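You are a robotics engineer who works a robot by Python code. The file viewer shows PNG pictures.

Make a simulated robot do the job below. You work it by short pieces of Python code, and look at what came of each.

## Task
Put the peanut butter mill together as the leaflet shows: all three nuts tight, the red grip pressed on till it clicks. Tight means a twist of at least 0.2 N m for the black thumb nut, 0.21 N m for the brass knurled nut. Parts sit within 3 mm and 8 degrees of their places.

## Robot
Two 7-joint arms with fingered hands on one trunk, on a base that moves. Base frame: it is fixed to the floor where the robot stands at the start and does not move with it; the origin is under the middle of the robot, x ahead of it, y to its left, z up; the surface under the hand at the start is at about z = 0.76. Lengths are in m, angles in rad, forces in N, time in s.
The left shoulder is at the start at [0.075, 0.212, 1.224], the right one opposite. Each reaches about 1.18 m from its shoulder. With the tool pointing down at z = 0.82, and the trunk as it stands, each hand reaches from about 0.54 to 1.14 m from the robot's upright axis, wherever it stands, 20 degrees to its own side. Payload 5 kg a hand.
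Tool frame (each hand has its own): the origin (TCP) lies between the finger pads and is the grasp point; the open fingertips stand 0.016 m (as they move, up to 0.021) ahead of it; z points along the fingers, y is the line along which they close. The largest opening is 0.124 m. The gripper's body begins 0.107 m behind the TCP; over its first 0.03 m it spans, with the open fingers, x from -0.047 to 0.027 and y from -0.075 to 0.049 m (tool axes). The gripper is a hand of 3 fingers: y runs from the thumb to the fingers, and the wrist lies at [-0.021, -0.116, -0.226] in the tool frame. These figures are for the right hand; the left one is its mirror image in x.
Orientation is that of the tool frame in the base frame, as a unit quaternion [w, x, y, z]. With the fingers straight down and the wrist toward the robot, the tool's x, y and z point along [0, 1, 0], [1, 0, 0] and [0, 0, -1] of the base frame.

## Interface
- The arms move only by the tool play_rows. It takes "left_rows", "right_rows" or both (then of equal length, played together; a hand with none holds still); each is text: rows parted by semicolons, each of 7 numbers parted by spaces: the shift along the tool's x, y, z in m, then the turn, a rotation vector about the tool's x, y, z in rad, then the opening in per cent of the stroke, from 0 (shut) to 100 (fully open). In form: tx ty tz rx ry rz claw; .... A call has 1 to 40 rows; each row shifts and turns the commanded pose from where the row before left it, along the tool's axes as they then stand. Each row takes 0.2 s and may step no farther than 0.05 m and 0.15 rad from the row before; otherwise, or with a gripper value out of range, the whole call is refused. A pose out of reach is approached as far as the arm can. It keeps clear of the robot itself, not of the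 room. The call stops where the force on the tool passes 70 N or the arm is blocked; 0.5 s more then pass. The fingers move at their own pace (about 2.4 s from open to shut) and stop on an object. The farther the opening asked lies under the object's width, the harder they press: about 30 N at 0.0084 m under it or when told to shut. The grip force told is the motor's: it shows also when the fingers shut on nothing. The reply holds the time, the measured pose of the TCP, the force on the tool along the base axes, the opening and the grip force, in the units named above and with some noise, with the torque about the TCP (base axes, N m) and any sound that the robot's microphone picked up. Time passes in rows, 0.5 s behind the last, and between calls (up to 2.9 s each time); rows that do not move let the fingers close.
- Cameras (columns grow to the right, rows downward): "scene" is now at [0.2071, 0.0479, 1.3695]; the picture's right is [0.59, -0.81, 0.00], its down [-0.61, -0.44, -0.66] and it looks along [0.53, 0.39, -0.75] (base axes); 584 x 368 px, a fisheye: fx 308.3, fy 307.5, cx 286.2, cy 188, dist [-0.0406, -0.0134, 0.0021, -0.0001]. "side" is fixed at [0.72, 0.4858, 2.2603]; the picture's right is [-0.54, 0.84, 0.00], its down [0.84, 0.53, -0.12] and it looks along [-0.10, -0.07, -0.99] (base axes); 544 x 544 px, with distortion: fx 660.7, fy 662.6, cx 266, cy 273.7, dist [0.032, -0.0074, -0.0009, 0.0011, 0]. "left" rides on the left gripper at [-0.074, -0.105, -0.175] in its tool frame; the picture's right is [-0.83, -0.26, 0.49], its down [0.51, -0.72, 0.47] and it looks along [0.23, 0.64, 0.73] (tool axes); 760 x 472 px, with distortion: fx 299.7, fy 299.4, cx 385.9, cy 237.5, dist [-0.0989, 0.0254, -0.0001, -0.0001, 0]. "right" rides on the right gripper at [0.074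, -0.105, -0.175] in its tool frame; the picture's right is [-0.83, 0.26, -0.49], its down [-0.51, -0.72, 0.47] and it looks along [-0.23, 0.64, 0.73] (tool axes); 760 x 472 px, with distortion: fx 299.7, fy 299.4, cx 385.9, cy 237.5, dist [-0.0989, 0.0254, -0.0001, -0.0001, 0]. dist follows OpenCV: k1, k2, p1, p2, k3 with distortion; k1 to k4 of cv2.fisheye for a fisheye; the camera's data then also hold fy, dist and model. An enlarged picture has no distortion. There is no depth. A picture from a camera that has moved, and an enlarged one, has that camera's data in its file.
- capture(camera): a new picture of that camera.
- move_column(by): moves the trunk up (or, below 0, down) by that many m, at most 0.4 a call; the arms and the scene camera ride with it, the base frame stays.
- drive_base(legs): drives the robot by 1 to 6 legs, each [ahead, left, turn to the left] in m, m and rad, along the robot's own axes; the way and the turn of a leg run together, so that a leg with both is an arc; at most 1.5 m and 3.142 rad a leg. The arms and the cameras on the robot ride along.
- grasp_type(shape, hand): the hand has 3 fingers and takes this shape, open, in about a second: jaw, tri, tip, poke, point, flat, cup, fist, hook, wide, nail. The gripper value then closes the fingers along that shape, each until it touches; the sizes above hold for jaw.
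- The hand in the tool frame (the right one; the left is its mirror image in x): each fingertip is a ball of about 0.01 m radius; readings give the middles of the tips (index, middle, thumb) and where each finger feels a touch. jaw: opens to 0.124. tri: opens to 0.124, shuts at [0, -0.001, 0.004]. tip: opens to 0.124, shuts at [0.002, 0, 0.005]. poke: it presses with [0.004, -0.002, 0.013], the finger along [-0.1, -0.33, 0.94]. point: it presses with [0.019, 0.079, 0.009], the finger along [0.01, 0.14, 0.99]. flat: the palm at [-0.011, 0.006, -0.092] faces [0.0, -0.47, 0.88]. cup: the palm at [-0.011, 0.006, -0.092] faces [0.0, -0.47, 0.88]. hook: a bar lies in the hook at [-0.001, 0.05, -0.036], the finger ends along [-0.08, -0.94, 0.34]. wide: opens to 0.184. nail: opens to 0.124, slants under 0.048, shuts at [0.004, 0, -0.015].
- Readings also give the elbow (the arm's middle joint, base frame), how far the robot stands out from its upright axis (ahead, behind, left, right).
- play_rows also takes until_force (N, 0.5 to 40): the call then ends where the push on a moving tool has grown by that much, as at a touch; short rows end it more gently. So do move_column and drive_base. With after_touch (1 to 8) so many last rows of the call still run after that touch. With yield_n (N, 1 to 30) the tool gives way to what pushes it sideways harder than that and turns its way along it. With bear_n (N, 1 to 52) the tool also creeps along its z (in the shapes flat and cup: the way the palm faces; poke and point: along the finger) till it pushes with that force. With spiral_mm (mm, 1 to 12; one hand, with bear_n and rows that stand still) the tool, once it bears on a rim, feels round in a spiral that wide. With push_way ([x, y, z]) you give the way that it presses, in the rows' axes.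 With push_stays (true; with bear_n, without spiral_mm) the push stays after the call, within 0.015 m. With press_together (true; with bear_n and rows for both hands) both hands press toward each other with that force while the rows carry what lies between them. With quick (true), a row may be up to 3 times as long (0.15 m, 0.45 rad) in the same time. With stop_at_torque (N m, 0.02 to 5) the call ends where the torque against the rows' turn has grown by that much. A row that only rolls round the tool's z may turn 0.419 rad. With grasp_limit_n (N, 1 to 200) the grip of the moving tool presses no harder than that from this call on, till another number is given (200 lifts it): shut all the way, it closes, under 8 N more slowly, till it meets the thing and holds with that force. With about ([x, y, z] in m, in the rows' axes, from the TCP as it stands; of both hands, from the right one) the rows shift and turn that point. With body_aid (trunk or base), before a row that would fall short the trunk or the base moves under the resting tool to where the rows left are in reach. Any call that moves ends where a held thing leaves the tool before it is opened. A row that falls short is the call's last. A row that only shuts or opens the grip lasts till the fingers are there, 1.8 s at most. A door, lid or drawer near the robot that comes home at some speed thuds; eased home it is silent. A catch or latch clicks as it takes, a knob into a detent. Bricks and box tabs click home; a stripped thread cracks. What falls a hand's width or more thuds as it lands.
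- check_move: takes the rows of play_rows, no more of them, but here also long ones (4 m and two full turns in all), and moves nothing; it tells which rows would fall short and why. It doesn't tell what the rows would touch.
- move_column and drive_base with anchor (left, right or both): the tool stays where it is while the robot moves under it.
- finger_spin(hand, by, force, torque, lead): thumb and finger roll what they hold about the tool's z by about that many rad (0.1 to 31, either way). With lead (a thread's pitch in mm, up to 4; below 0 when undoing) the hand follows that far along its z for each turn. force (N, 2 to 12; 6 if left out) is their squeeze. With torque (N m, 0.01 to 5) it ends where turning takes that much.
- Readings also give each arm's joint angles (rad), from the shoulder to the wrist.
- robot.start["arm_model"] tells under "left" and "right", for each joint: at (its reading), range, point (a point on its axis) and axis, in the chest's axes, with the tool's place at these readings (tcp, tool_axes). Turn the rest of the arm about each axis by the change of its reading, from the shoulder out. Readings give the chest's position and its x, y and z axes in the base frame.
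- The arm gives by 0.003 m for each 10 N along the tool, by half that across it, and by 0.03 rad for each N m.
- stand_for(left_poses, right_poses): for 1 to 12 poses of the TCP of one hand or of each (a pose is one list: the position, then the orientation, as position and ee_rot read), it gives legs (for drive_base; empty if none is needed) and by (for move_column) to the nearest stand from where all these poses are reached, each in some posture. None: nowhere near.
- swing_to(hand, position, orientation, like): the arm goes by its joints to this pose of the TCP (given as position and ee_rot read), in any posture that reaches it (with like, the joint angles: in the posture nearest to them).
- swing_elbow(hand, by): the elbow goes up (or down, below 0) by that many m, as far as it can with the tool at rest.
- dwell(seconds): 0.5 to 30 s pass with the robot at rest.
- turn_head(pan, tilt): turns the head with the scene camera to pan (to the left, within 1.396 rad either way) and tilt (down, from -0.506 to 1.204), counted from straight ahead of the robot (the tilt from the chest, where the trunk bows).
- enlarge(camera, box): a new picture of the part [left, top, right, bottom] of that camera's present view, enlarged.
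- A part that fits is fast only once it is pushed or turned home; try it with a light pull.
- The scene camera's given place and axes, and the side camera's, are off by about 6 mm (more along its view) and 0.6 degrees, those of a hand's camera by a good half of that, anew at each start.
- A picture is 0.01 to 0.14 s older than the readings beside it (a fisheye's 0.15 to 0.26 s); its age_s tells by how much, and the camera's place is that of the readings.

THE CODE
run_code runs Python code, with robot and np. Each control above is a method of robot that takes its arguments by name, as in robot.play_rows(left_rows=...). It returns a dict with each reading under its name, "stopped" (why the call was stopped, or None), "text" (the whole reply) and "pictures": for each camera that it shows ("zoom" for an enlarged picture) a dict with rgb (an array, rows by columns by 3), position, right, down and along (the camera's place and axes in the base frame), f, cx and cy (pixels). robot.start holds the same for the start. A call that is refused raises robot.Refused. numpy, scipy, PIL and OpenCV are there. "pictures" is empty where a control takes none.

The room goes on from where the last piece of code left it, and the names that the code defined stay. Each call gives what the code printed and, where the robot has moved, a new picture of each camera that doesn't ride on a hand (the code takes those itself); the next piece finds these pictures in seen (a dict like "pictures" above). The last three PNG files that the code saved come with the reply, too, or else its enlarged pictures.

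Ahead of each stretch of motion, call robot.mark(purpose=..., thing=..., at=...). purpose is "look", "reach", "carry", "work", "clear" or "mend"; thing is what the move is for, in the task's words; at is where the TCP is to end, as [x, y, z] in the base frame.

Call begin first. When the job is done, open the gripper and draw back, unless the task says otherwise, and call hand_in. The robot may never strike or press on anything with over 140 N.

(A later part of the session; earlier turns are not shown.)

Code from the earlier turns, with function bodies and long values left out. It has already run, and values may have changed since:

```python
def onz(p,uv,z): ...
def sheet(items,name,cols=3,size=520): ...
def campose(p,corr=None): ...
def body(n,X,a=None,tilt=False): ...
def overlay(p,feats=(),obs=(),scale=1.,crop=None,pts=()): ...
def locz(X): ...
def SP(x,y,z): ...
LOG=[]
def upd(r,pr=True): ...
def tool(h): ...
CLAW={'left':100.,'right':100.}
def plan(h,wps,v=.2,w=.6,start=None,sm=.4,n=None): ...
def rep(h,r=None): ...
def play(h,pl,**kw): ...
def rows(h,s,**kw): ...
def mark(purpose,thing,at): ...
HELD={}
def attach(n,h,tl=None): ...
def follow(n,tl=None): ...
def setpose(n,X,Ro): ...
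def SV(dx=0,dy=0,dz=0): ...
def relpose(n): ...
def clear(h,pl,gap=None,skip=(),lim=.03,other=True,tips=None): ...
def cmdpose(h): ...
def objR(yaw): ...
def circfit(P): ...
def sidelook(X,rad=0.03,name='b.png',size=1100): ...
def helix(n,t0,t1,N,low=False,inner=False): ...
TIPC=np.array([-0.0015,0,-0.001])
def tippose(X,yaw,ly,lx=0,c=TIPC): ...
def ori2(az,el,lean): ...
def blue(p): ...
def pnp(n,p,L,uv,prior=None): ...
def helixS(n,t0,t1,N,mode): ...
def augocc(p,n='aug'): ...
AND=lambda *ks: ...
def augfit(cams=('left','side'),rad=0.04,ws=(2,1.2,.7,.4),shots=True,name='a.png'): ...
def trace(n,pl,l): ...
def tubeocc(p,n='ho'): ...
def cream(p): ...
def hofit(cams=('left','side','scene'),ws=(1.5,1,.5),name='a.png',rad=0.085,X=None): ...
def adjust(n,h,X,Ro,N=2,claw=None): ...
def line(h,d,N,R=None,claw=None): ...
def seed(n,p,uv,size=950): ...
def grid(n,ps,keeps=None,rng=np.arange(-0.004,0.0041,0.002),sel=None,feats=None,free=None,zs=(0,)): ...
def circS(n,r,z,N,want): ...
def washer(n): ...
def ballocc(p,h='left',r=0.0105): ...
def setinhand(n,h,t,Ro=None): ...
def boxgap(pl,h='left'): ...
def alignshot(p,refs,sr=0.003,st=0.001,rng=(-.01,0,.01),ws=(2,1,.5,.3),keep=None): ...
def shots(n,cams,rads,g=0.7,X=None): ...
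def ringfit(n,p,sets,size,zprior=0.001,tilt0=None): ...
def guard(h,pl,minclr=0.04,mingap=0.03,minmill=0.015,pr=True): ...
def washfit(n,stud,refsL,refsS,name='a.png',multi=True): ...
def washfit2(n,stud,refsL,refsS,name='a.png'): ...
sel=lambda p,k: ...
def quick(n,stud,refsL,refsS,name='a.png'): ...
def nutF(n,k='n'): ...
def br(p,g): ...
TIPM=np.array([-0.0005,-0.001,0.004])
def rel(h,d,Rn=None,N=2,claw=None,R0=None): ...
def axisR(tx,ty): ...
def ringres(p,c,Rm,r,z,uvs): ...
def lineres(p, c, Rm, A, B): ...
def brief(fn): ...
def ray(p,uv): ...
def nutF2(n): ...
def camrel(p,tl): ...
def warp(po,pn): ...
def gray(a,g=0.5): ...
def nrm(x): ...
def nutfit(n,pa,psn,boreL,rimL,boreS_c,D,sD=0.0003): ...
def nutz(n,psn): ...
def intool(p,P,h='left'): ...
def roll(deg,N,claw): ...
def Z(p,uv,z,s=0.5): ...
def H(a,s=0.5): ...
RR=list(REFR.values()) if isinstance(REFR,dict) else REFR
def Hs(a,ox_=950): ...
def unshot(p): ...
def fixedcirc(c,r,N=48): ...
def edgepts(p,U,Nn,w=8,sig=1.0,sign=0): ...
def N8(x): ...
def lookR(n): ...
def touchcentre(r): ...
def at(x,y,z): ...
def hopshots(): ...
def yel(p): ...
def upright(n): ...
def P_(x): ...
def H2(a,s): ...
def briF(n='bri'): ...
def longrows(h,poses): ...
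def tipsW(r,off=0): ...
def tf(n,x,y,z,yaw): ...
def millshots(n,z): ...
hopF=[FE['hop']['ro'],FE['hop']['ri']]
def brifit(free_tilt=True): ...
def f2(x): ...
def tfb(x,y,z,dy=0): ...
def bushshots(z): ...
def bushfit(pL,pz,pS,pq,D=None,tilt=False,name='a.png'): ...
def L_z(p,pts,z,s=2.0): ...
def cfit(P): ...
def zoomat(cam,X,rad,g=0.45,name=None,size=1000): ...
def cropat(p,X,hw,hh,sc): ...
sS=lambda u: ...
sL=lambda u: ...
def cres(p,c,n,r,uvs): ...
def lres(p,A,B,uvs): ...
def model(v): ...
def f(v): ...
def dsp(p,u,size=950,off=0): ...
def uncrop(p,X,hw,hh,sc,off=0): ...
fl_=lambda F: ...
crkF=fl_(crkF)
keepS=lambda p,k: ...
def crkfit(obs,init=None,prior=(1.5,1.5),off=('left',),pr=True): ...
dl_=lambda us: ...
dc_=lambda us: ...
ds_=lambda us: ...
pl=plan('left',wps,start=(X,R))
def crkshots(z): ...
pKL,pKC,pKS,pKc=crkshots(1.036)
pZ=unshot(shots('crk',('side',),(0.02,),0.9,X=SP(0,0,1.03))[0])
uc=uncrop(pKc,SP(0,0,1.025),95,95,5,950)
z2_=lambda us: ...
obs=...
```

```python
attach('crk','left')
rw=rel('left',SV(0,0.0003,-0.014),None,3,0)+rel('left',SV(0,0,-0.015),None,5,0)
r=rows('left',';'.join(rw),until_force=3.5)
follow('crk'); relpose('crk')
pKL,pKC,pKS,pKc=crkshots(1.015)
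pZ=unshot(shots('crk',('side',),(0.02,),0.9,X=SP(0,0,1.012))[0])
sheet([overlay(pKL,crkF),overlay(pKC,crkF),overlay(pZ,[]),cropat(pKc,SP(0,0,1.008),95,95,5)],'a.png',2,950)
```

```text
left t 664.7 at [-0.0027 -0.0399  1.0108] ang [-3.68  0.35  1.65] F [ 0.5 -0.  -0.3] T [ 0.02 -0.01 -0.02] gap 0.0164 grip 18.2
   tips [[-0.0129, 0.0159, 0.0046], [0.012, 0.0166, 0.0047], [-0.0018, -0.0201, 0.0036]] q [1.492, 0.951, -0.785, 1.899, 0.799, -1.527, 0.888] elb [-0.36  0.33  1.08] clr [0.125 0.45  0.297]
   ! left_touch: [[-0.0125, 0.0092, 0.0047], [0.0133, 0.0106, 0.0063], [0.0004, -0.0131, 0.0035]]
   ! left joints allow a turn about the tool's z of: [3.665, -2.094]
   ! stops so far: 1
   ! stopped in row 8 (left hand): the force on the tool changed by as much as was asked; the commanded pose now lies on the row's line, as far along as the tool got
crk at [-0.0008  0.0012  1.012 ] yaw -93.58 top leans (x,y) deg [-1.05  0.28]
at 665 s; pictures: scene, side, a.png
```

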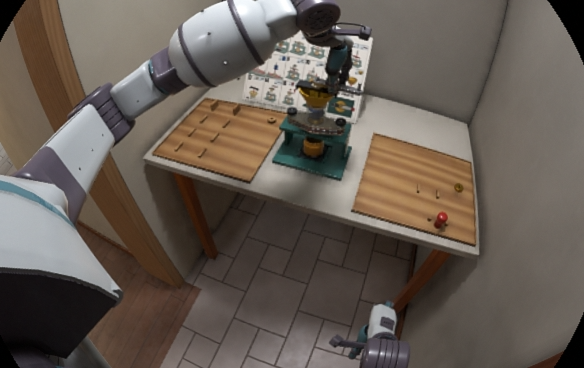

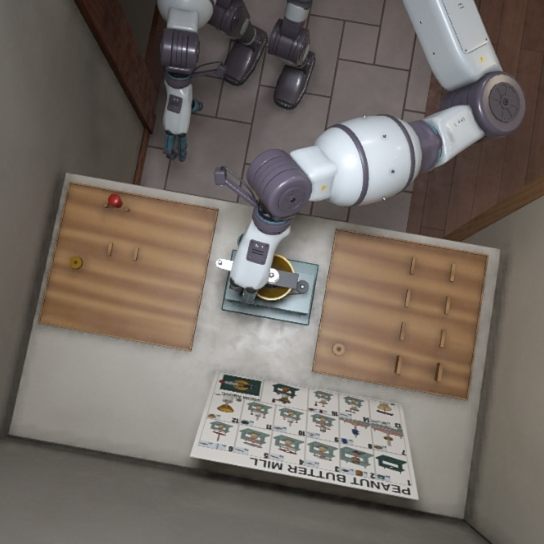

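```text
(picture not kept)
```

```python
mark('clear','crank',SP(-0.002,-0.06,1.06))
r=rows('left','0 0 0 0 0 0 17;0 0 0 0 0 0 24;0 0 0 0 0 0 32;0 0 0 0 0 0 32;0 0 0 0 0 0 32'); CLAW['left']=32
HELD.pop('crk',None)
pKL,pKC,pKS,pKc=crkshots(1.015)
sheet([overlay(pKC,crkF),cropat(pKc,SP(0,0,1.008),95,95,5)],'a.png',2,950)
```

```text
left t 667.0 at [-0.0027 -0.0398  1.0107] ang [-3.67  0.41  1.6 ] F [-0.3  0.3 -0.1] T [-0.02 -0.01  0.03] gap 0.0377 grip 0.1
   tips [[-0.0133, 0.0292, 0.005], [0.0121, 0.0291, 0.0054], [0.0003, -0.0292, 0.0032]] q [1.492, 0.951, -0.785, 1.899, 0.801, -1.527, 0.888] elb [-0.36  0.33  1.08] clr [0.125 0.45  0.297]
   ! left_mean force: [0.04, -0.01, 0.08]
   ! right_mean force: [-0.09, -0.16, -0.09]
   ! left joints allow a turn about the tool's z of: [3.665, -2.094]
   ! stops so far: 1
at 667 s; pictures: scene, side, a.png
```

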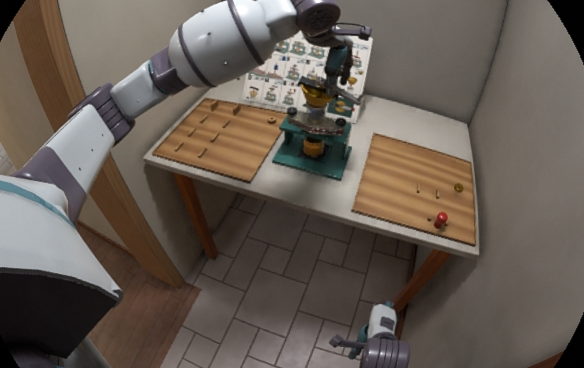

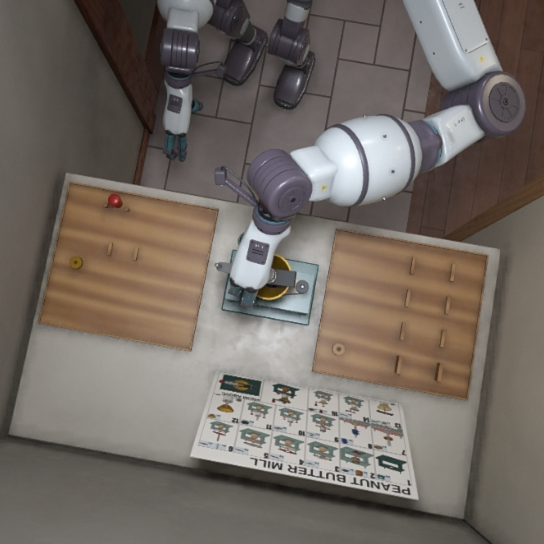

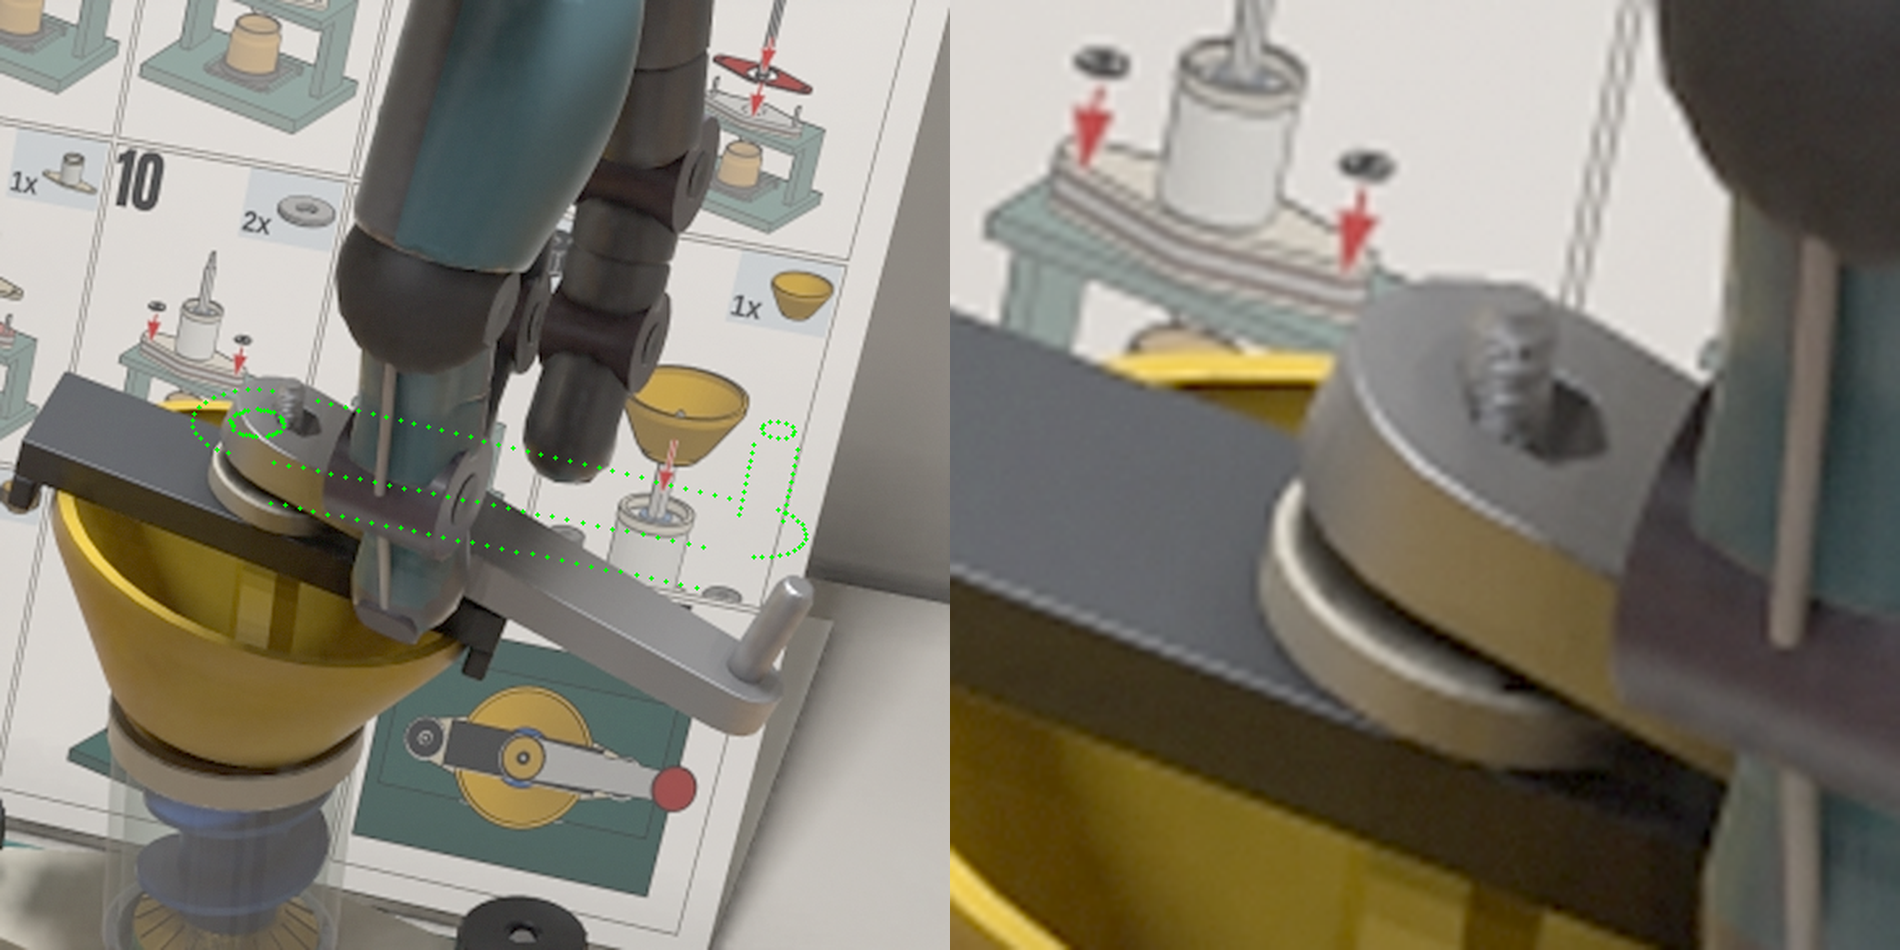

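```python
pold=pKC
r=robot.dwell(seconds=1.0); upd(r,False)
pKL,pKC,pKS,pKc=crkshots(1.015)
pW=unshot(shots('crk',('scene',),(0.085,),0.6,X=SP(0,-0.02,0.955))[0])
sheet([overlay(pKC,[]),overlay(pW,hopF+RR),overlay(pKL,[]),overlay(pKS,[])],'a.png',2,950)
print(np.abs(pold['rgb'].astype(float)-pKC['rgb']).mean())
```

```text
0.9343235910427222
at 668 s; pictures: scene, side, a.png
```

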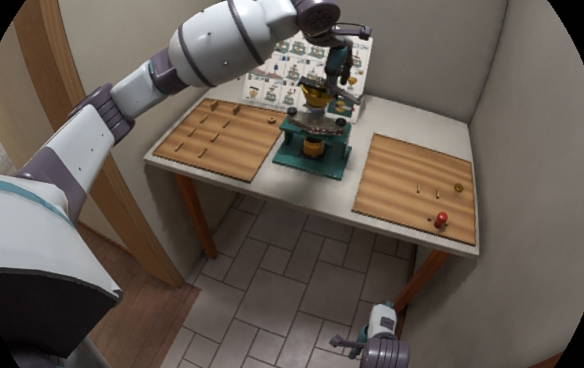

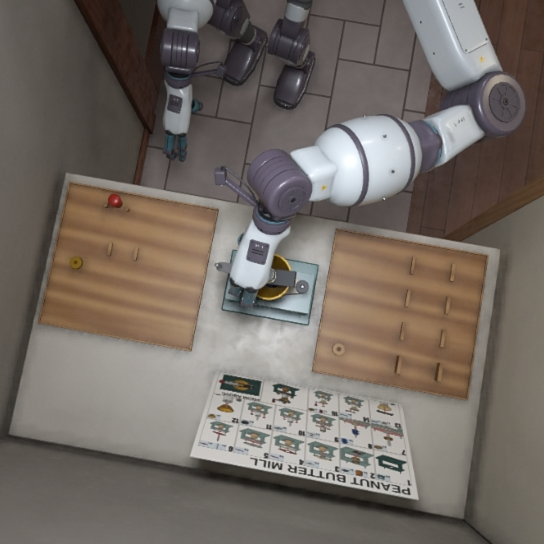

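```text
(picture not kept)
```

```python
print(TIPC,TIPM); brief(nutfit); brief(nutF2); brief(tippose)
BN=np.array([0.0234,-0.4414,0.7805])
X,R=cmdpose('left')
for yw in (-15,-25,-35,-45):
    Rg=ori2(yw,1.8,0); Xg=SP(*BN)-Rg@np.array([-0.0002,-0.002,0.002])
    wps=[(X+SV(0,0,0.035),R,{'v':0.1,'claw':40}),(SP(0,-0.12,1.06),None,{'v':0.2,'claw':70}),(SP(0.02,-0.36,0.95),Rg,{'v':0.23,'claw':100}),(Xg+[0,0,0.06],Rg,{'v':0.22}),(Xg,Rg,{'v':0.08,'claw':34})]
    pl=plan('left',wps,start=(X,R)); print(yw,end=' '); guard('left',pl); clear('left',pl)
```

```text
[-0.0015  0.     -0.001 ] [-0.0005 -0.001   0.004 ]
nutfit (n, pa, psn, boreL, rimL, boreS_c, D, sD=0.0003) pa psn boreL rimL boreS_c D sD C R0 c0 . pos + NULL n . c0 frame + NULL M n . 0 BINARY_SUB R0 campose + NULL pa . 1 BINARY_SUB C C D R0 boreL boreS_c c0 pa psn rimL sD BUILD_TUPL <code object f at 0x55853cebc9c0, file "code270", line 5> MAKE_FUNCT closure f least_squares + NULL f np r_ np zeros + NULL|self 5 . 1 1 BUILD_TUPL BINARY_SUB BUILD_LIST (1, 1, 1, 0.05, 0.05, 0.05, 0.05) LIST_EXTEN '3-point' ('x_scale', 'jac') CALL_KW s print + NULL np round + NULL|self s x 3 . np round + NULL|self s fun 1 . . POP_TOP setpose + NULL n c0 s x None 3 BINARY_SLI 0.001 * + axisR + NULL s x 3 BINARY_SUB s x 4 BINARY_SUB . R0 @ . POP_TOP relpose + NULL n . POP_TOP None
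nutF2 (n) . circ + NULL n 0.0134 (0, 0, -0.0005) . circ + NULL n 0.0039 (0, 0, 0) 24 . circ + NULL n 0.0134 (0, 0, -0.009) . circ + NULL n 0.0065 (0, 0, -0.0142) 24 . ('ro', 'ri', 'ob', 'bo') BUILD_CONS RETURN_VAL
tippose (X, yaw, ly, lx=0, c=array([-0.0015,  0.    , -0.001 ])) . ori + NULL yaw, ly lx . R, X R, c @ - R BUILD_TUPL RETURN_VAL
-15 guard: rows 19 clr [0.126 0.069 0.137] armgap 0.226 mill 0.124(row 1) margin 0.35(j6) err 0.0000 q [ 1.52  0.22 -1.13  1.24  0.43 -1.23  0.95]
clear: shaft 22.2 mm (row 1), wallR 15.4 mm (row 19), table 0.1 mm (row 19), bnut 3.5 mm (row 19), hopOn 12.2 mm (row 1), hopOn2 24.2 mm (row 1), briOn 8.4 mm (row 1)
-25 guard: rows 19 clr [0.126 0.087 0.136] armgap 0.235 mill 0.120(row 12) margin 0.36(j6) err 0.0000 q [ 1.51  0.24 -1.11  1.25  0.51 -1.14  0.76]
clear: shaft 22.2 mm (row 1), wallR 21.2 mm (row 14), table 0.1 mm (row 19), bnut 3.5 mm (row 19), hopOn 12.2 mm (row 1), hopOn2 24.2 mm (row 1), briOn 8.4 mm (row 1)
-35 guard: rows 19 clr [0.126 0.104 0.136] armgap 0.244 mill 0.113(row 12) margin 0.36(j6) err 0.0000 q [ 1.51  0.26 -1.09  1.23  0.63 -1.06  0.54]
clear: shaft 22.2 mm (row 1), wallR 10.5 mm (row 14), table 0.1 mm (row 19), bnut 3.5 mm (row 19), hopOn 12.2 mm (row 1), hopOn2 24.2 mm (row 1), briOn 8.4 mm (row 1)
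-45 guard: rows 19 clr [0.126 0.117 0.137] armgap 0.254 mill 0.105(row 13) margin 0.37(j6) err 0.0000 q [ 1.51  0.27 -1.07  1.21  0.76 -1.    0.3 ]
clear: shaft 22.2 mm (row 1), wallR 2.8 mm (row 14), table 0.1 mm (row 19), bnut 3.5 mm (row 19), hopOn 12.3 mm (row 1), hopOn2 24.4 mm (row 1), briOn 8.5 mm (row 1)
at 668 s; pictures: scene, side
```

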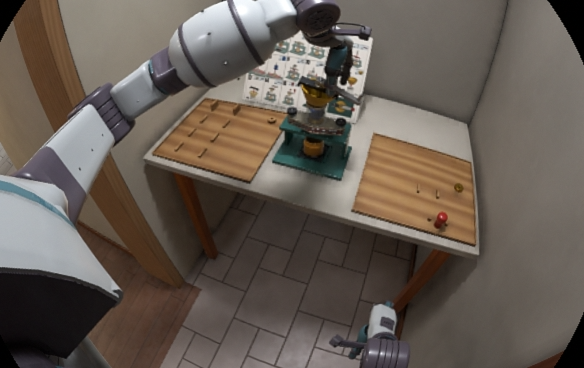

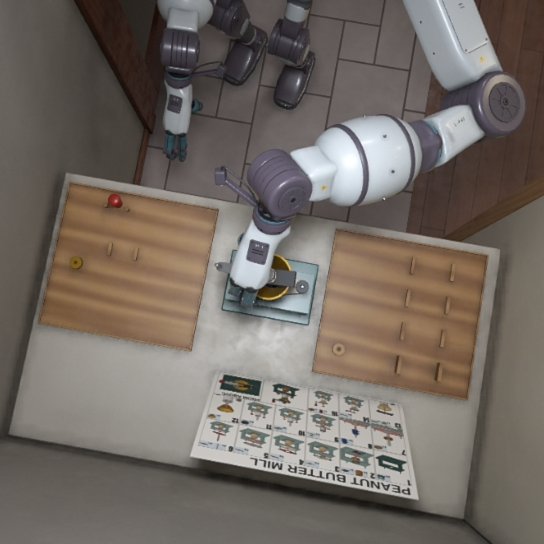

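```python
Rg=ori2(-25,1.8,0); Xg=SP(*BN)-Rg@np.array([-0.0002,-0.002,0.002])
Xh=Xg+SV(0,0.02,0.06)
wps=[(X+SV(0,0,0.04),R,{'v':0.1,'claw':36}),(SP(0,-0.12,1.062),None,{'v':0.2,'claw':60}),(SP(0.02,-0.35,0.95),Rg,{'v':0.23,'claw':100}),(Xh,Rg,{'v':0.22})]
pl=plan('left',wps,start=(X,R)); guard('left',pl); clear('left',pl)
print([locz(a[0]) for a in pl[1][:5]])
mark('reach','brass knurled nut',Xg)
r=play('left',pl)
r=robot.grasp_type(shape='tip',hand='left'); upd(r,False); CLAW['left']=100; rep('left',r)
body('bn',SP(*BN),0.0,True); setpose('bn',SP(*BN),objR(0)); bnF=nutF2('bn'); bnL=list(bnF.values())
pNL=unshot(shots('bn',('left',),(0.03,),0.7)[0])
pNC=unshot(shots('bn',('scene',),(0.03,),0.7)[0])
pW=unshot(shots('crk',('scene',),(0.085,),0.6,X=SP(0,-0.04,0.98))[0])
pWS=unshot(shots('crk',('side',),(0.075,),0.8,X=SP(0,-0.04,1.0))[0])
sheet([overlay(pNL,bnL),overlay(pNC,bnL),overlay(pW,[]),overlay(pWS,[])],'a.png',2,950)
```

```text
guard: rows 15 clr [0.126 0.107 0.174] armgap 0.269 mill 0.116(row 13) margin 0.36(j6) err 0.0000 q [ 1.55  0.29 -1.08  1.35  0.56 -1.23  0.74]
clear: shaft 22.2 mm (row 1), hopOn 12.1 mm (row 1), hopOn2 24.2 mm (row 1), briOn 8.4 mm (row 1)
[array([-0.0022, -0.0404,  1.0154]), array([-0.0022, -0.0404,  1.0296]), array([-0.002 , -0.0479,  1.0456]), array([-0.0013, -0.0735,  1.0551]), array([ 0.0001, -0.111 ,  1.057 ])]
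left t 671.4 at [ 0.0256 -0.4212  0.8417] ang [-24.91   0.08   1.64] F [-0.7 -0.4 -0.1] T [0.   0.01 0.  ] gap 0.1176 grip 0.1
   tips [[-0.0117, 0.0712, 0.0037], [0.0132, 0.0715, 0.0054], [0.0, -0.0713, 0.0027]] q [1.546, 0.29, -1.063, 1.344, 0.559, -1.239, 0.737] elb [-0.29  0.03  1.  ] clr [0.416 0.108 0.172]
   ! left joints allow a turn about the tool's z of: [1.745, -1.92]
   ! stops so far: 1
left t 672.5 at [ 0.0256 -0.4209  0.8415] ang [-24.88   0.09   1.72] F [0.5 0.3 0. ] T [-0.03  0.   -0.01] gap 0.1144 grip 0.1
   tips [[-0.0008, 0.067, 0.0042], [0.0131, -0.0036, -0.0563], [0.0, -0.0713, 0.0027]] q [1.545, 0.291, -1.061, 1.346, 0.555, -1.237, 0.738] elb [-0.29  0.03  1.  ] clr [0.416 0.108 0.172]
   ! stops so far: 1
at 675 s; pictures: scene, side, a.png
```

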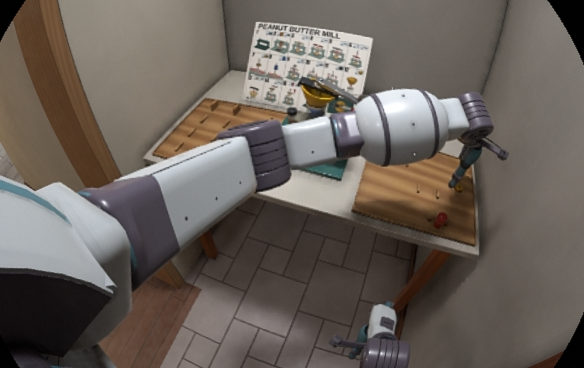

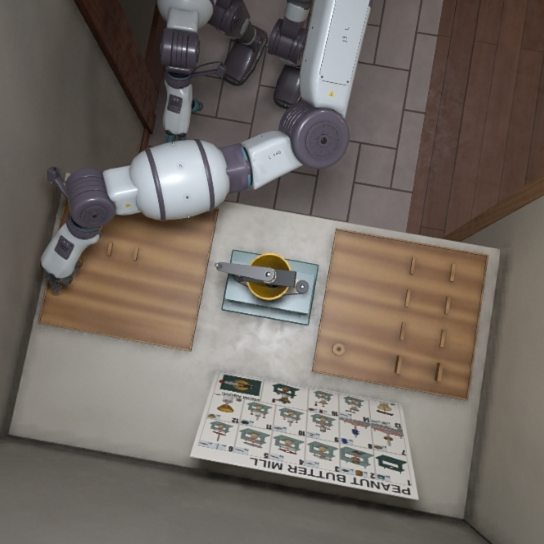

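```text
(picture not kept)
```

```python
rim=[dsp(pNL,u) for u in [(490,174),(550,188),(592,235),(606,300),(588,365),(535,418),(470,433),(405,415),(365,365),(355,305),(378,238),(425,193)]]
P=np.array([locz(onz(pNL,u,0.780)) for u in rim]); c,r_,e=cfit(P); print(c,r_,e.round(4), locz(onz(pNL,dsp(pNL,(478,298)),0.7805)))
Xm,Rm_=tool('left'); X,R=cmdpose('left'); print(locz(Xm),locz(X))
cN_=np.r_[0.5*(c+locz(onz(pNL,dsp(pNL,(478,298)),0.7805))[:2]),0.7805]
Xg=SP(*cN_)-Rg@np.array([-0.0002,-0.002,0.002])+(X-Xm)*[1,1,0]
print(locz(Xg))
pl=plan('left',[(Xg+[0,0,0.022],Rg,{'v':0.05,'claw':34}),(Xg+[0,0,0.006],Rg,{'v':0.05,'claw':34})],start=(X,R)); guard('left',pl); clear('left',pl)
r=play('left',pl)
r=rows('left',';'.join(rel('left',np.array([0,0,-0.008]),None,3,34)+['0 0 0 0 0 0 34']*2),until_force=3)
pNL=unshot(shots('bn',('left',),(0.03,),0.6)[0])
pNC=unshot(shots('bn',('scene',),(0.03,),0.7)[0])
print(tipsW(r))
sheet([overlay(pNL,bnL),overlay(pNC,bnL)],'a.png',2,950)
```

```text
[ 0.0219 -0.4408] 0.013884537656408805 [ 0.0001  0.0001 -0.0002 -0.0002  0.0001  0.0002 -0.0001  0.0001 -0.0001 -0.0001 -0.      0.    ] [ 0.0218 -0.441   0.7805]
[ 0.0257 -0.421   0.8416] [ 0.025  -0.4214  0.8414]
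[ 0.023  -0.4419  0.7826]
guard: rows 8 clr [0.417 0.087 0.138] armgap 0.234 mill 0.122(row 1) margin 0.64(j2) err 0.0000 q [ 1.51  0.24 -1.09  1.26  0.51 -1.16  0.75]
clear: wallR 28.2 mm (row 7), table 6.9 mm (row 8), bnut 5.1 mm (row 8)
left t 680.3 at [ 0.0235 -0.4409  0.7871] ang [-24.82  -0.4    1.89] F [0.5 0.6 0.2] T [0.02 0.01 0.  ] gap 0.0411 grip 0.0
   tips [[0.0001, 0.028, 0.0048], [0.0128, -0.0041, -0.0573], [0.0, -0.0298, 0.0031]] q [1.511, 0.246, -1.101, 1.264, 0.504, -1.157, 0.759] elb [-0.3   0.01  0.99] clr [0.433 0.088 0.138]
   ! left joints allow a turn about the tool's z of: [1.571, -1.745]
   ! stops so far: 1
left t 681.5 at [ 0.0222 -0.4406  0.783 ] ang [-24.88  -0.33   1.8 ] F [-0.3  0.1  0.2] T [-0.01  0.03  0.  ] gap 0.0446 grip 0.0
   tips [[-0.0009, 0.0308, 0.004], [0.0132, -0.0047, -0.0562], [0.0005, -0.0315, 0.0024]] q [1.506, 0.244, -1.101, 1.258, 0.501, -1.15, 0.759] elb [-0.3   0.01  0.98] clr [0.434 0.088 0.134]
   ! left_touch: [-, -, [-0.0053, -0.0359, 0.0156]]
   ! left joints allow a turn about the tool's z of: [1.571, -1.745]
   ! stops so far: 1
   ! stopped in row 3 (left hand): the force on the tool changed by as much as was asked; the commanded pose now lies on the row's line, as far along as the tool got
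[array([ 0.0499, -0.4544,  0.78  ]), array([ 0.0218, -0.4262,  0.8391]), array([-0.0061, -0.4269,  0.7796])]
at 682 s; pictures: scene, side, a.png
```

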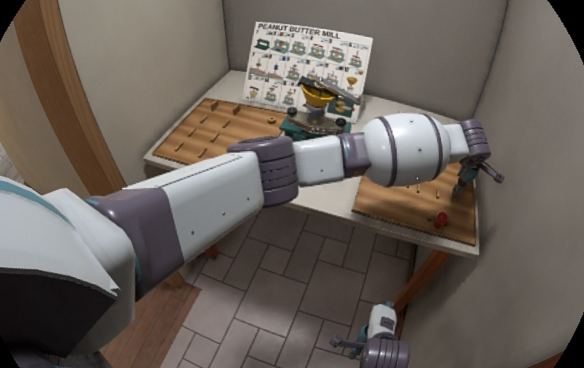

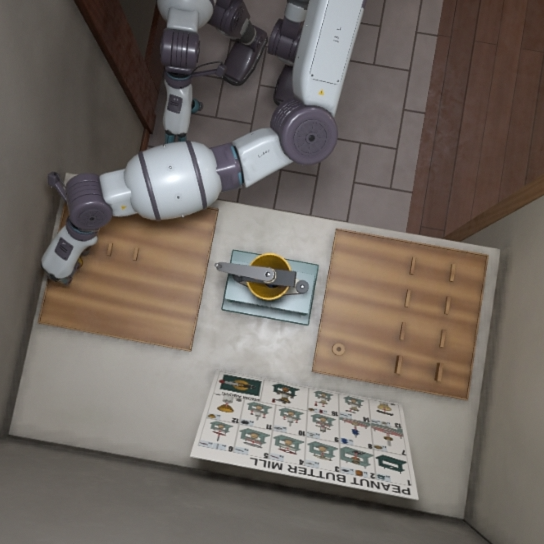

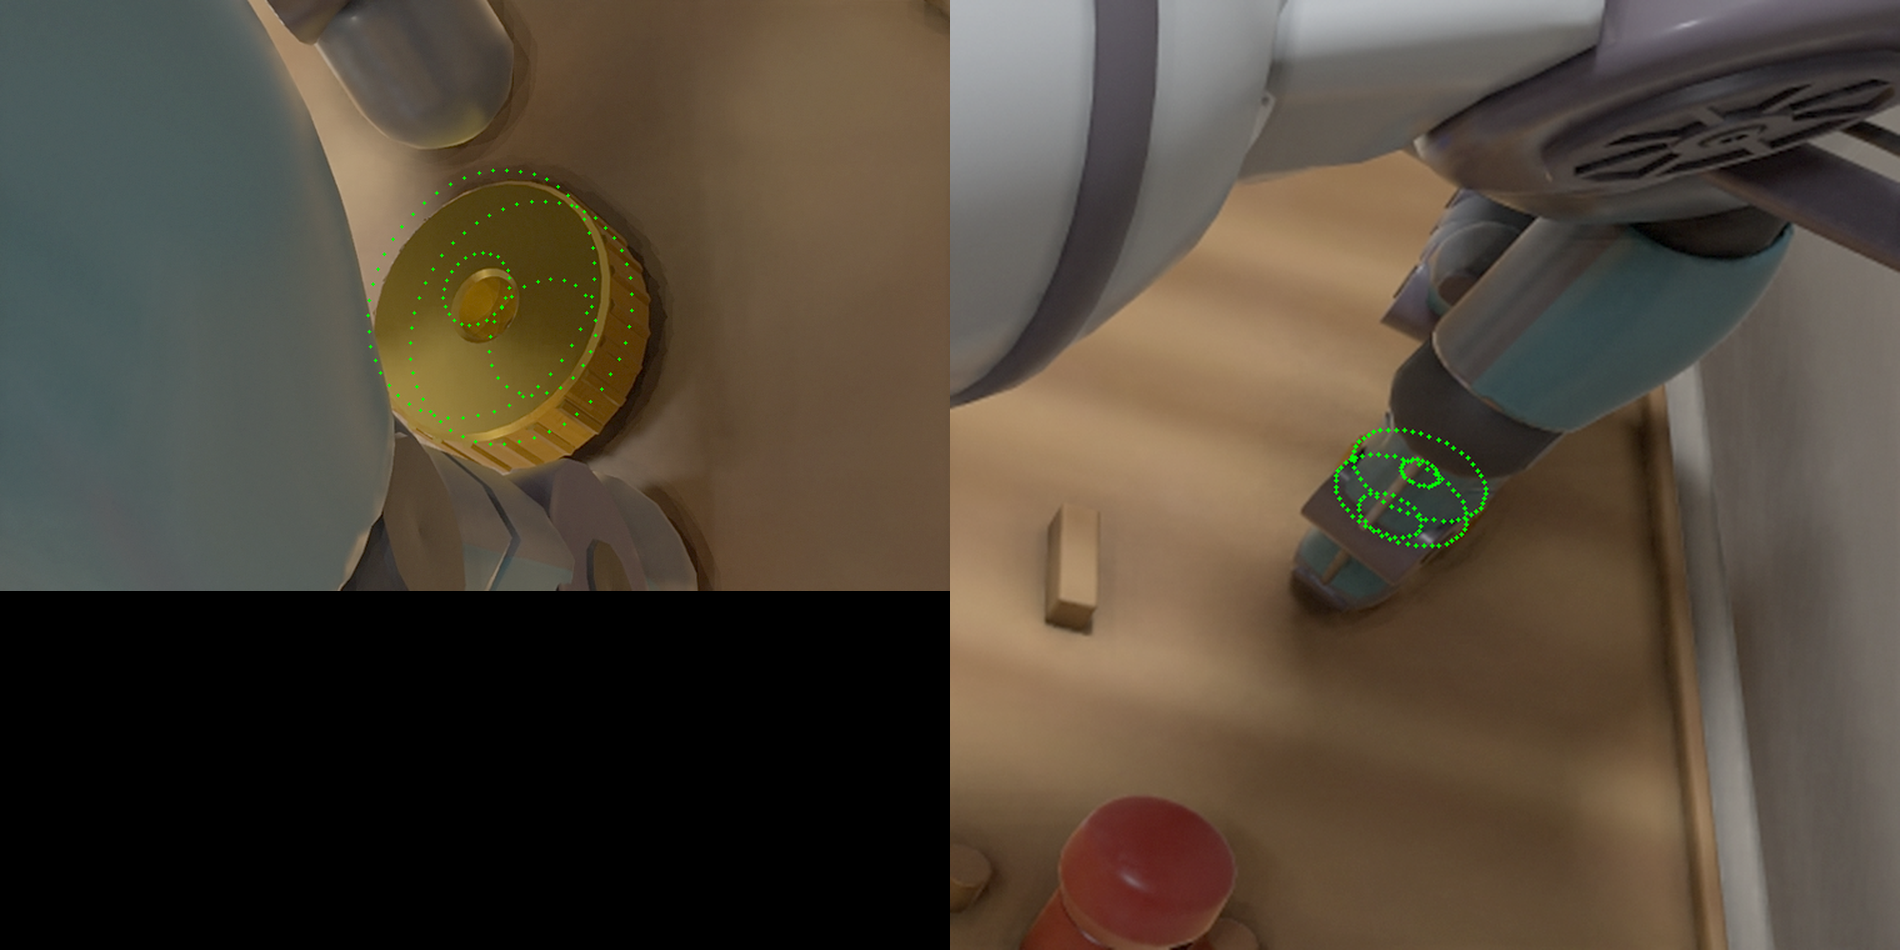

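```python
Xm,Rm_=tool('left')
brief(intool)
def ntool(p,uv,zt_):
    # point on the ray of pixel uv with tool z = zt_
    Xm,Rm_=tool('left'); C=campose(p)[1]; A=onz(p,uv,C[2]-0.2)
    c=intool(p,C); a=intool(p,A); return c+(a-c)*(zt_-c[2])/(a[2]-c[2])
for z in (0.001,0.002,0.003): print(ntool(pNL,dsp(pNL,(486,305)),z))
rim=[dsp(pNL,u) for u in [(515,182),(565,195),(598,232),(610,285),(598,345),(555,408),(490,441),(430,432),(388,395),(375,330),(400,250),(455,200)]]
for z in (0.001,0.003):
    P=np.array([ntool(pNL,u,z+0.0006) for u in rim]); c,r_,e=cfit(P); print(z,c,r_,e.round(4))
for e in LOG:
    if isinstance(e,dict) and e.get('left_shape')=='tip' and e['left_grasp_force']>4: print(e['t'],e['left_finger_gap'],e['left_grasp_force'],e['left_fingertips'][0],e['left_fingertips'][2],e.get('left_touch'))
```

```text
intool (p, P, h='left') . campose + NULL p . UNPACK_SEQ R1_, C1 dict + NULL p . q 'none_%d' np random randint + NULL|self 1000000000.0 . % q 'shot' STORE_SUBS campose + NULL q . UNPACK_SEQ R0_, C0 tool + NULL h . UNPACK_SEQ X, R R T C0, R0_ R1_ T @ P, C1 - @ + X - @ RETURN_VAL
[-0.0013 -0.0018  0.001 ]
[-0.0009 -0.0012  0.002 ]
[-0.0005 -0.0006  0.003 ]
0.001 [-0.0013 -0.0019] 0.013632505359608986 [ 0.      0.0001  0.0001 -0.0001 -0.0001  0.      0.0001 -0.0001  0.0001 -0.0001  0.0001 -0.0002]
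0.003 [-0.0005 -0.0007] 0.013786676872889096 [ 0.      0.0001  0.0001 -0.0001 -0.0001  0.      0.0001 -0.0001  0.0001 -0.0001  0.0001 -0.0002]
22.7 0.0609 9.6 [-0.0001, 0.0398, 0.0056] [0.0008, -0.0422, 0.0027] [[-0.0008, 0.0368, 0.008], None, [-0.001, -0.0368, 0.007]]
27.3 0.0592 9.6 [-0.0002, 0.0389, 0.0051] [0.0007, -0.0414, 0.0044] [[-0.0002, 0.0321, 0.004], None, [-0.0012, -0.0331, 0.0052]]
29.1 0.0592 9.7 [-0.0002, 0.0389, 0.0051] [0.0012, -0.0407, 0.0037] [[-0.0006, 0.0327, 0.0056], None, [-0.0001, -0.0328, 0.0055]]
38.2 0.0451 9.9 [-0.0013, 0.0311, 0.0055] [-0.0014, -0.0328, 0.0034] [[0.0004, 0.0251, 0.0043], None, [-0.0022, -0.0245, 0.0053]]
43.7 0.0446 9.5 [-0.0013, 0.0311, 0.0055] [-0.0014, -0.0328, 0.0034] [[-0.0011, 0.0244, 0.0035], None, [-0.0025, -0.0255, 0.0052]]
44.7 0.0446 10.1 [-0.0013, 0.0311, 0.0055] [-0.0014, -0.0328, 0.0034] [[-0.0005, 0.0243, 0.0036], None, [-0.0018, -0.0253, 0.006]]
46.4 0.0446 9.3 [-0.0013, 0.0311, 0.0055] [-0.0014, -0.0328, 0.0034] [[-0.0004, 0.0241, 0.0042], None, [-0.0019, -0.0248, 0.0048]]
196.7 0.0253 5.3 [-0.0021, 0.0186, 0.0036] [-0.0012, -0.0197, 0.0035] None
198.5 0.0082 13.8 [-0.0024, 0.0132, 0.0053] [0.0001, -0.0141, 0.0027] [[-0.002, 0.006, 0.0044], None, [-0.0003, -0.0059, 0.0031]]
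200.4 0.0081 13.7 [-0.0024, 0.0132, 0.0053] [0.0008, -0.0142, 0.003] [[-0.0022, 0.0055, 0.005], None, [0.0, -0.0056, 0.0023]]
203.7 0.008 14.7 [-0.0024, 0.0132, 0.0053] [0.0001, -0.0143, 0.0026] [[-0.0018, 0.0058, 0.0049], None, [-0.0011, -0.0059, 0.0022]]
205.9 0.008 13.7 [-0.0024, 0.0132, 0.0053] [0.0001, -0.0143, 0.0026] [[-0.0019, 0.006, 0.0056], None, [-0.0007, -0.0062, 0.0033]]
208.3 0.008 13.8 [-0.0024, 0.0132, 0.0053] [0.0001, -0.0143, 0.0026] [[-0.0019, 0.0057, 0.0051], None, [-0.001, -0.0054, 0.0028]]
261.8 0.0306 9.6 [-0.0017, 0.0218, 0.0034] [0.0006, -0.0247, 0.0026] [[-0.002, 0.0198, -0.0008], None, [-0.0009, -0.0184, -0.0021]]
266.6 0.0298 9.5 [-0.0017, 0.0218, 0.0034] [-0.0003, -0.0224, 0.0022] [[-0.0019, 0.0201, -0.0001], None, [-0.0005, -0.0174, -0.0018]]
268.6 0.0298 9.9 [-0.0017, 0.0218, 0.0034] [-0.0003, -0.0224, 0.0022] [[-0.0018, 0.0199, 0.0004], None, [-0.001, -0.0185, -0.0026]]
272.0 0.0298 9.8 [-0.0017, 0.0218, 0.0034] [-0.0007, -0.0232, 0.0027] [[-0.002, 0.0198, -0.0003], None, [-0.0009, -0.0181, -0.002]]
275.6 0.0294 10.2 [-0.0017, 0.0218, 0.0034] [-0.0002, -0.0233, 0.003] [[-0.0027, 0.02, -0.0001], None, [-0.0007, -0.0177, -0.0009]]
369.9 0.0206 10.3 [-0.0015, 0.0164, 0.0043] [0.0002, -0.0251, 0.004] [[-0.0004, 0.0092, 0.0046], None, [0.0003, -0.0211, 0.0083]]
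371.0 0.0196 4.5 [-0.0035, 0.018, 0.0053] [0.0002, -0.0251, 0.004] [[-0.0012, 0.0108, 0.0052], None, [0.0001, -0.016, 0.0043]]
375.4 0.0207 4.8 [-0.0017, 0.018, 0.0055] [0.0002, -0.0251, 0.004] [[-0.0009, 0.0107, 0.0049], None, [0.0013, -0.0154, 0.0036]]
377.4 0.0207 4.5 [-0.0011, 0.0174, 0.0044] [0.0014, -0.025, 0.0043] [[-0.0011, 0.0103, 0.0049], None, [0.0023, -0.0164, 0.0037]]
378.9 0.0227 4.7 [-0.0024, 0.0179, 0.0042] [0.001, -0.0244, 0.0043] [[-0.0013, 0.0106, 0.0034], None, [0.0022, -0.0163, 0.0033]]
437.4 0.0205 20.0 [-0.0031, 0.0172, 0.0046] [-0.0004, -0.0238, 0.0027] [[-0.0013, 0.0103, 0.0055], None, [0.0004, -0.0159, 0.0041]]
442.2 0.0192 25.0 [-0.0054, 0.0156, 0.0049] [-0.003, -0.0229, 0.0036] [[-0.0029, 0.0086, 0.005], None, [-0.0022, -0.0162, 0.0042]]
446.1 0.0223 13.8 [-0.0016, 0.0172, 0.005] [-0.0001, -0.0223, 0.0031] [[-0.0006, 0.0103, 0.0046], None, [0.0011, -0.0151, 0.003]]
449.9 0.0185 25.2 [-0.0029, 0.0122, 0.0033] [-0.007, -0.0171, 0.0012] [[0.0011, 0.0068, 0.0032], None, [-0.0001, -0.0126, 0.0014]]
474.4 0.0191 9.8 [-0.0032, 0.018, 0.0055] [-0.0001, -0.0244, 0.0047] [[-0.0016, 0.0114, 0.0051], None, [0.0, -0.0186, 0.0081]]
475.5 0.02 4.2 [-0.0024, 0.0208, 0.0055] [-0.0012, -0.0232, 0.0043] [[-0.0014, 0.0118, 0.0051], None, [0.0, -0.0129, 0.0042]]
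479.6 0.0213 4.1 [-0.0019, 0.0191, 0.0043] [0.0, -0.0231, 0.0036] [[-0.0008, 0.012, 0.0053], None, [0.0001, -0.0145, 0.0044]]
480.1 0.0213 5.1 [-0.0019, 0.0191, 0.0043] [0.0, -0.0231, 0.0036] [[-0.0015, 0.0121, 0.005], None, [0.0018, -0.0154, 0.0043]]
481.0 0.0213 4.6 [-0.0019, 0.0191, 0.0043] [0.0, -0.0231, 0.0036] [[-0.0018, 0.0118, 0.0039], None, [0.0012, -0.0145, 0.0038]]
483.6 0.019 5.9 [-0.0034, 0.0156, 0.0043] [-0.0001, -0.0201, 0.0033] [[-0.0021, 0.0112, 0.0044], None, [-0.0008, -0.0139, 0.0048]]
600.5 0.1071 7.8 [0.0011, 0.0607, 0.0052] [-0.0001, -0.0582, 0.0054] [[0.0016, 0.0604, 0.0087], None, [0.0038, -0.0562, 0.0084]]
601.5 0.1071 13.3 [-0.0007, 0.0594, 0.0063] [0.0002, -0.0589, 0.005] [[-0.0006, 0.0531, 0.0047], None, [0.0005, -0.0506, 0.0038]]
604.1 0.1096 10.3 [0.0003, 0.0569, 0.007] [-0.0002, -0.0608, 0.004] [[-0.0011, 0.0495, 0.0037], None, [0.0, -0.0529, 0.0031]]
605.1 0.1094 9.9 [-0.0005, 0.0585, 0.0069] [-0.0002, -0.0608, 0.004] [[-0.0007, 0.05, 0.0053], None, [0.0001, -0.053, 0.0037]]
610.0 0.1015 9.6 [-0.001, 0.0584, 0.0061] [0.0009, -0.0589, 0.0035] [[-0.0015, 0.0518, 0.0038], None, [0.0005, -0.0496, 0.0014]]
610.5 0.101 10.1 [-0.001, 0.0584, 0.0061] [0.0002, -0.0574, 0.0036] [[-0.0009, 0.0516, 0.0037], None, [0.001, -0.0491, 0.0023]]
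612.5 0.1001 9.6 [0.0011, 0.0598, 0.0043] [-0.0002, -0.0591, 0.004] [[-0.0006, 0.0524, 0.0042], None, [0.0018, -0.0499, 0.0022]]
615.4 0.1001 10.4 [0.0011, 0.0598, 0.0043] [-0.0002, -0.0591, 0.004] [[-0.0006, 0.0518, 0.0027], None, [0.0004, -0.0498, 0.0019]]
at 682 s; pictures: none, as the robot has not moved
```

```python
r=rows('left','0 0 0 0 0 0 26;0 0 0 0 0 0 0;0 0 0 0 0 0 0',grasp_limit_n=9); CLAW['left']=0
mark('carry','brass knurled nut',SP(0,0,1.04))
r=rows('left',';'.join(rel('left',SV(0,0,0.008),None,2,0)+rel('left',SV(0,0.008,0.024),None,2,0)+['0 0 0 0 0 0 0']*2))
Xm,Rm_=tool('left'); setpose('bn',Xm+Rm_@np.array([-0.0009,-0.0015,0.002]),objR(0))
pNL=unshot(shots('bn',('left',),(0.024,),0.6)[0])
overlay(pNL,bnL,scale=2).save('a.png')
```

```text
left t 683.2 at [ 0.0223 -0.4405  0.7827] ang [-24.86  -0.34   1.83] F [-0.2  0.4 -0.7] T [0.   0.   0.02] gap 0.0286 grip 8.7
   tips [[-0.0022, 0.0228, 0.0041], [0.0124, -0.0042, -0.0691], [-0.0004, -0.0206, 0.003]] q [1.506, 0.244, -1.101, 1.258, 0.499, -1.15, 0.759] elb [-0.3   0.01  0.98] clr [0.434 0.088 0.134]
   ! left_mean force: [-0.17, -0.1, 0.52]
   ! left_touch: [[-0.0015, 0.0152, 0.004], -, [0.0, -0.0131, 0.0032]]
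   ! right_mean force: [0.18, 0.14, -0.01]
   ! left joints allow a turn about the tool's z of: [1.571, -1.745]
   ! stops so far: 1
left t 684.6 at [ 0.0221 -0.4313  0.8145] ang [-24.89  -0.36   1.88] F [-0.4 -0.5 -0.1] T [ 0.02 -0.01  0.  ] gap 0.028 grip 9.2
   tips [[-0.0022, 0.0228, 0.0041], [0.0121, -0.0047, -0.0706], [-0.0004, -0.0206, 0.003]] q [1.524, 0.267, -1.079, 1.312, 0.52, -1.204, 0.75] elb [-0.29  0.02  0.99] clr [0.425 0.096 0.153]
   ! left_mean force: [-0.59, 0.14, 0.21]
   ! left_touch: [[-0.0026, 0.0147, 0.0044], -, [0.0003, -0.0129, 0.0029]]
   ! right_mean force: [0.02, 0.34, -0.1]
   ! left joints allow a turn about the tool's z of: [1.745, -1.745]
   ! stops so far: 1
at 685 s; pictures: scene, side, a.png
```

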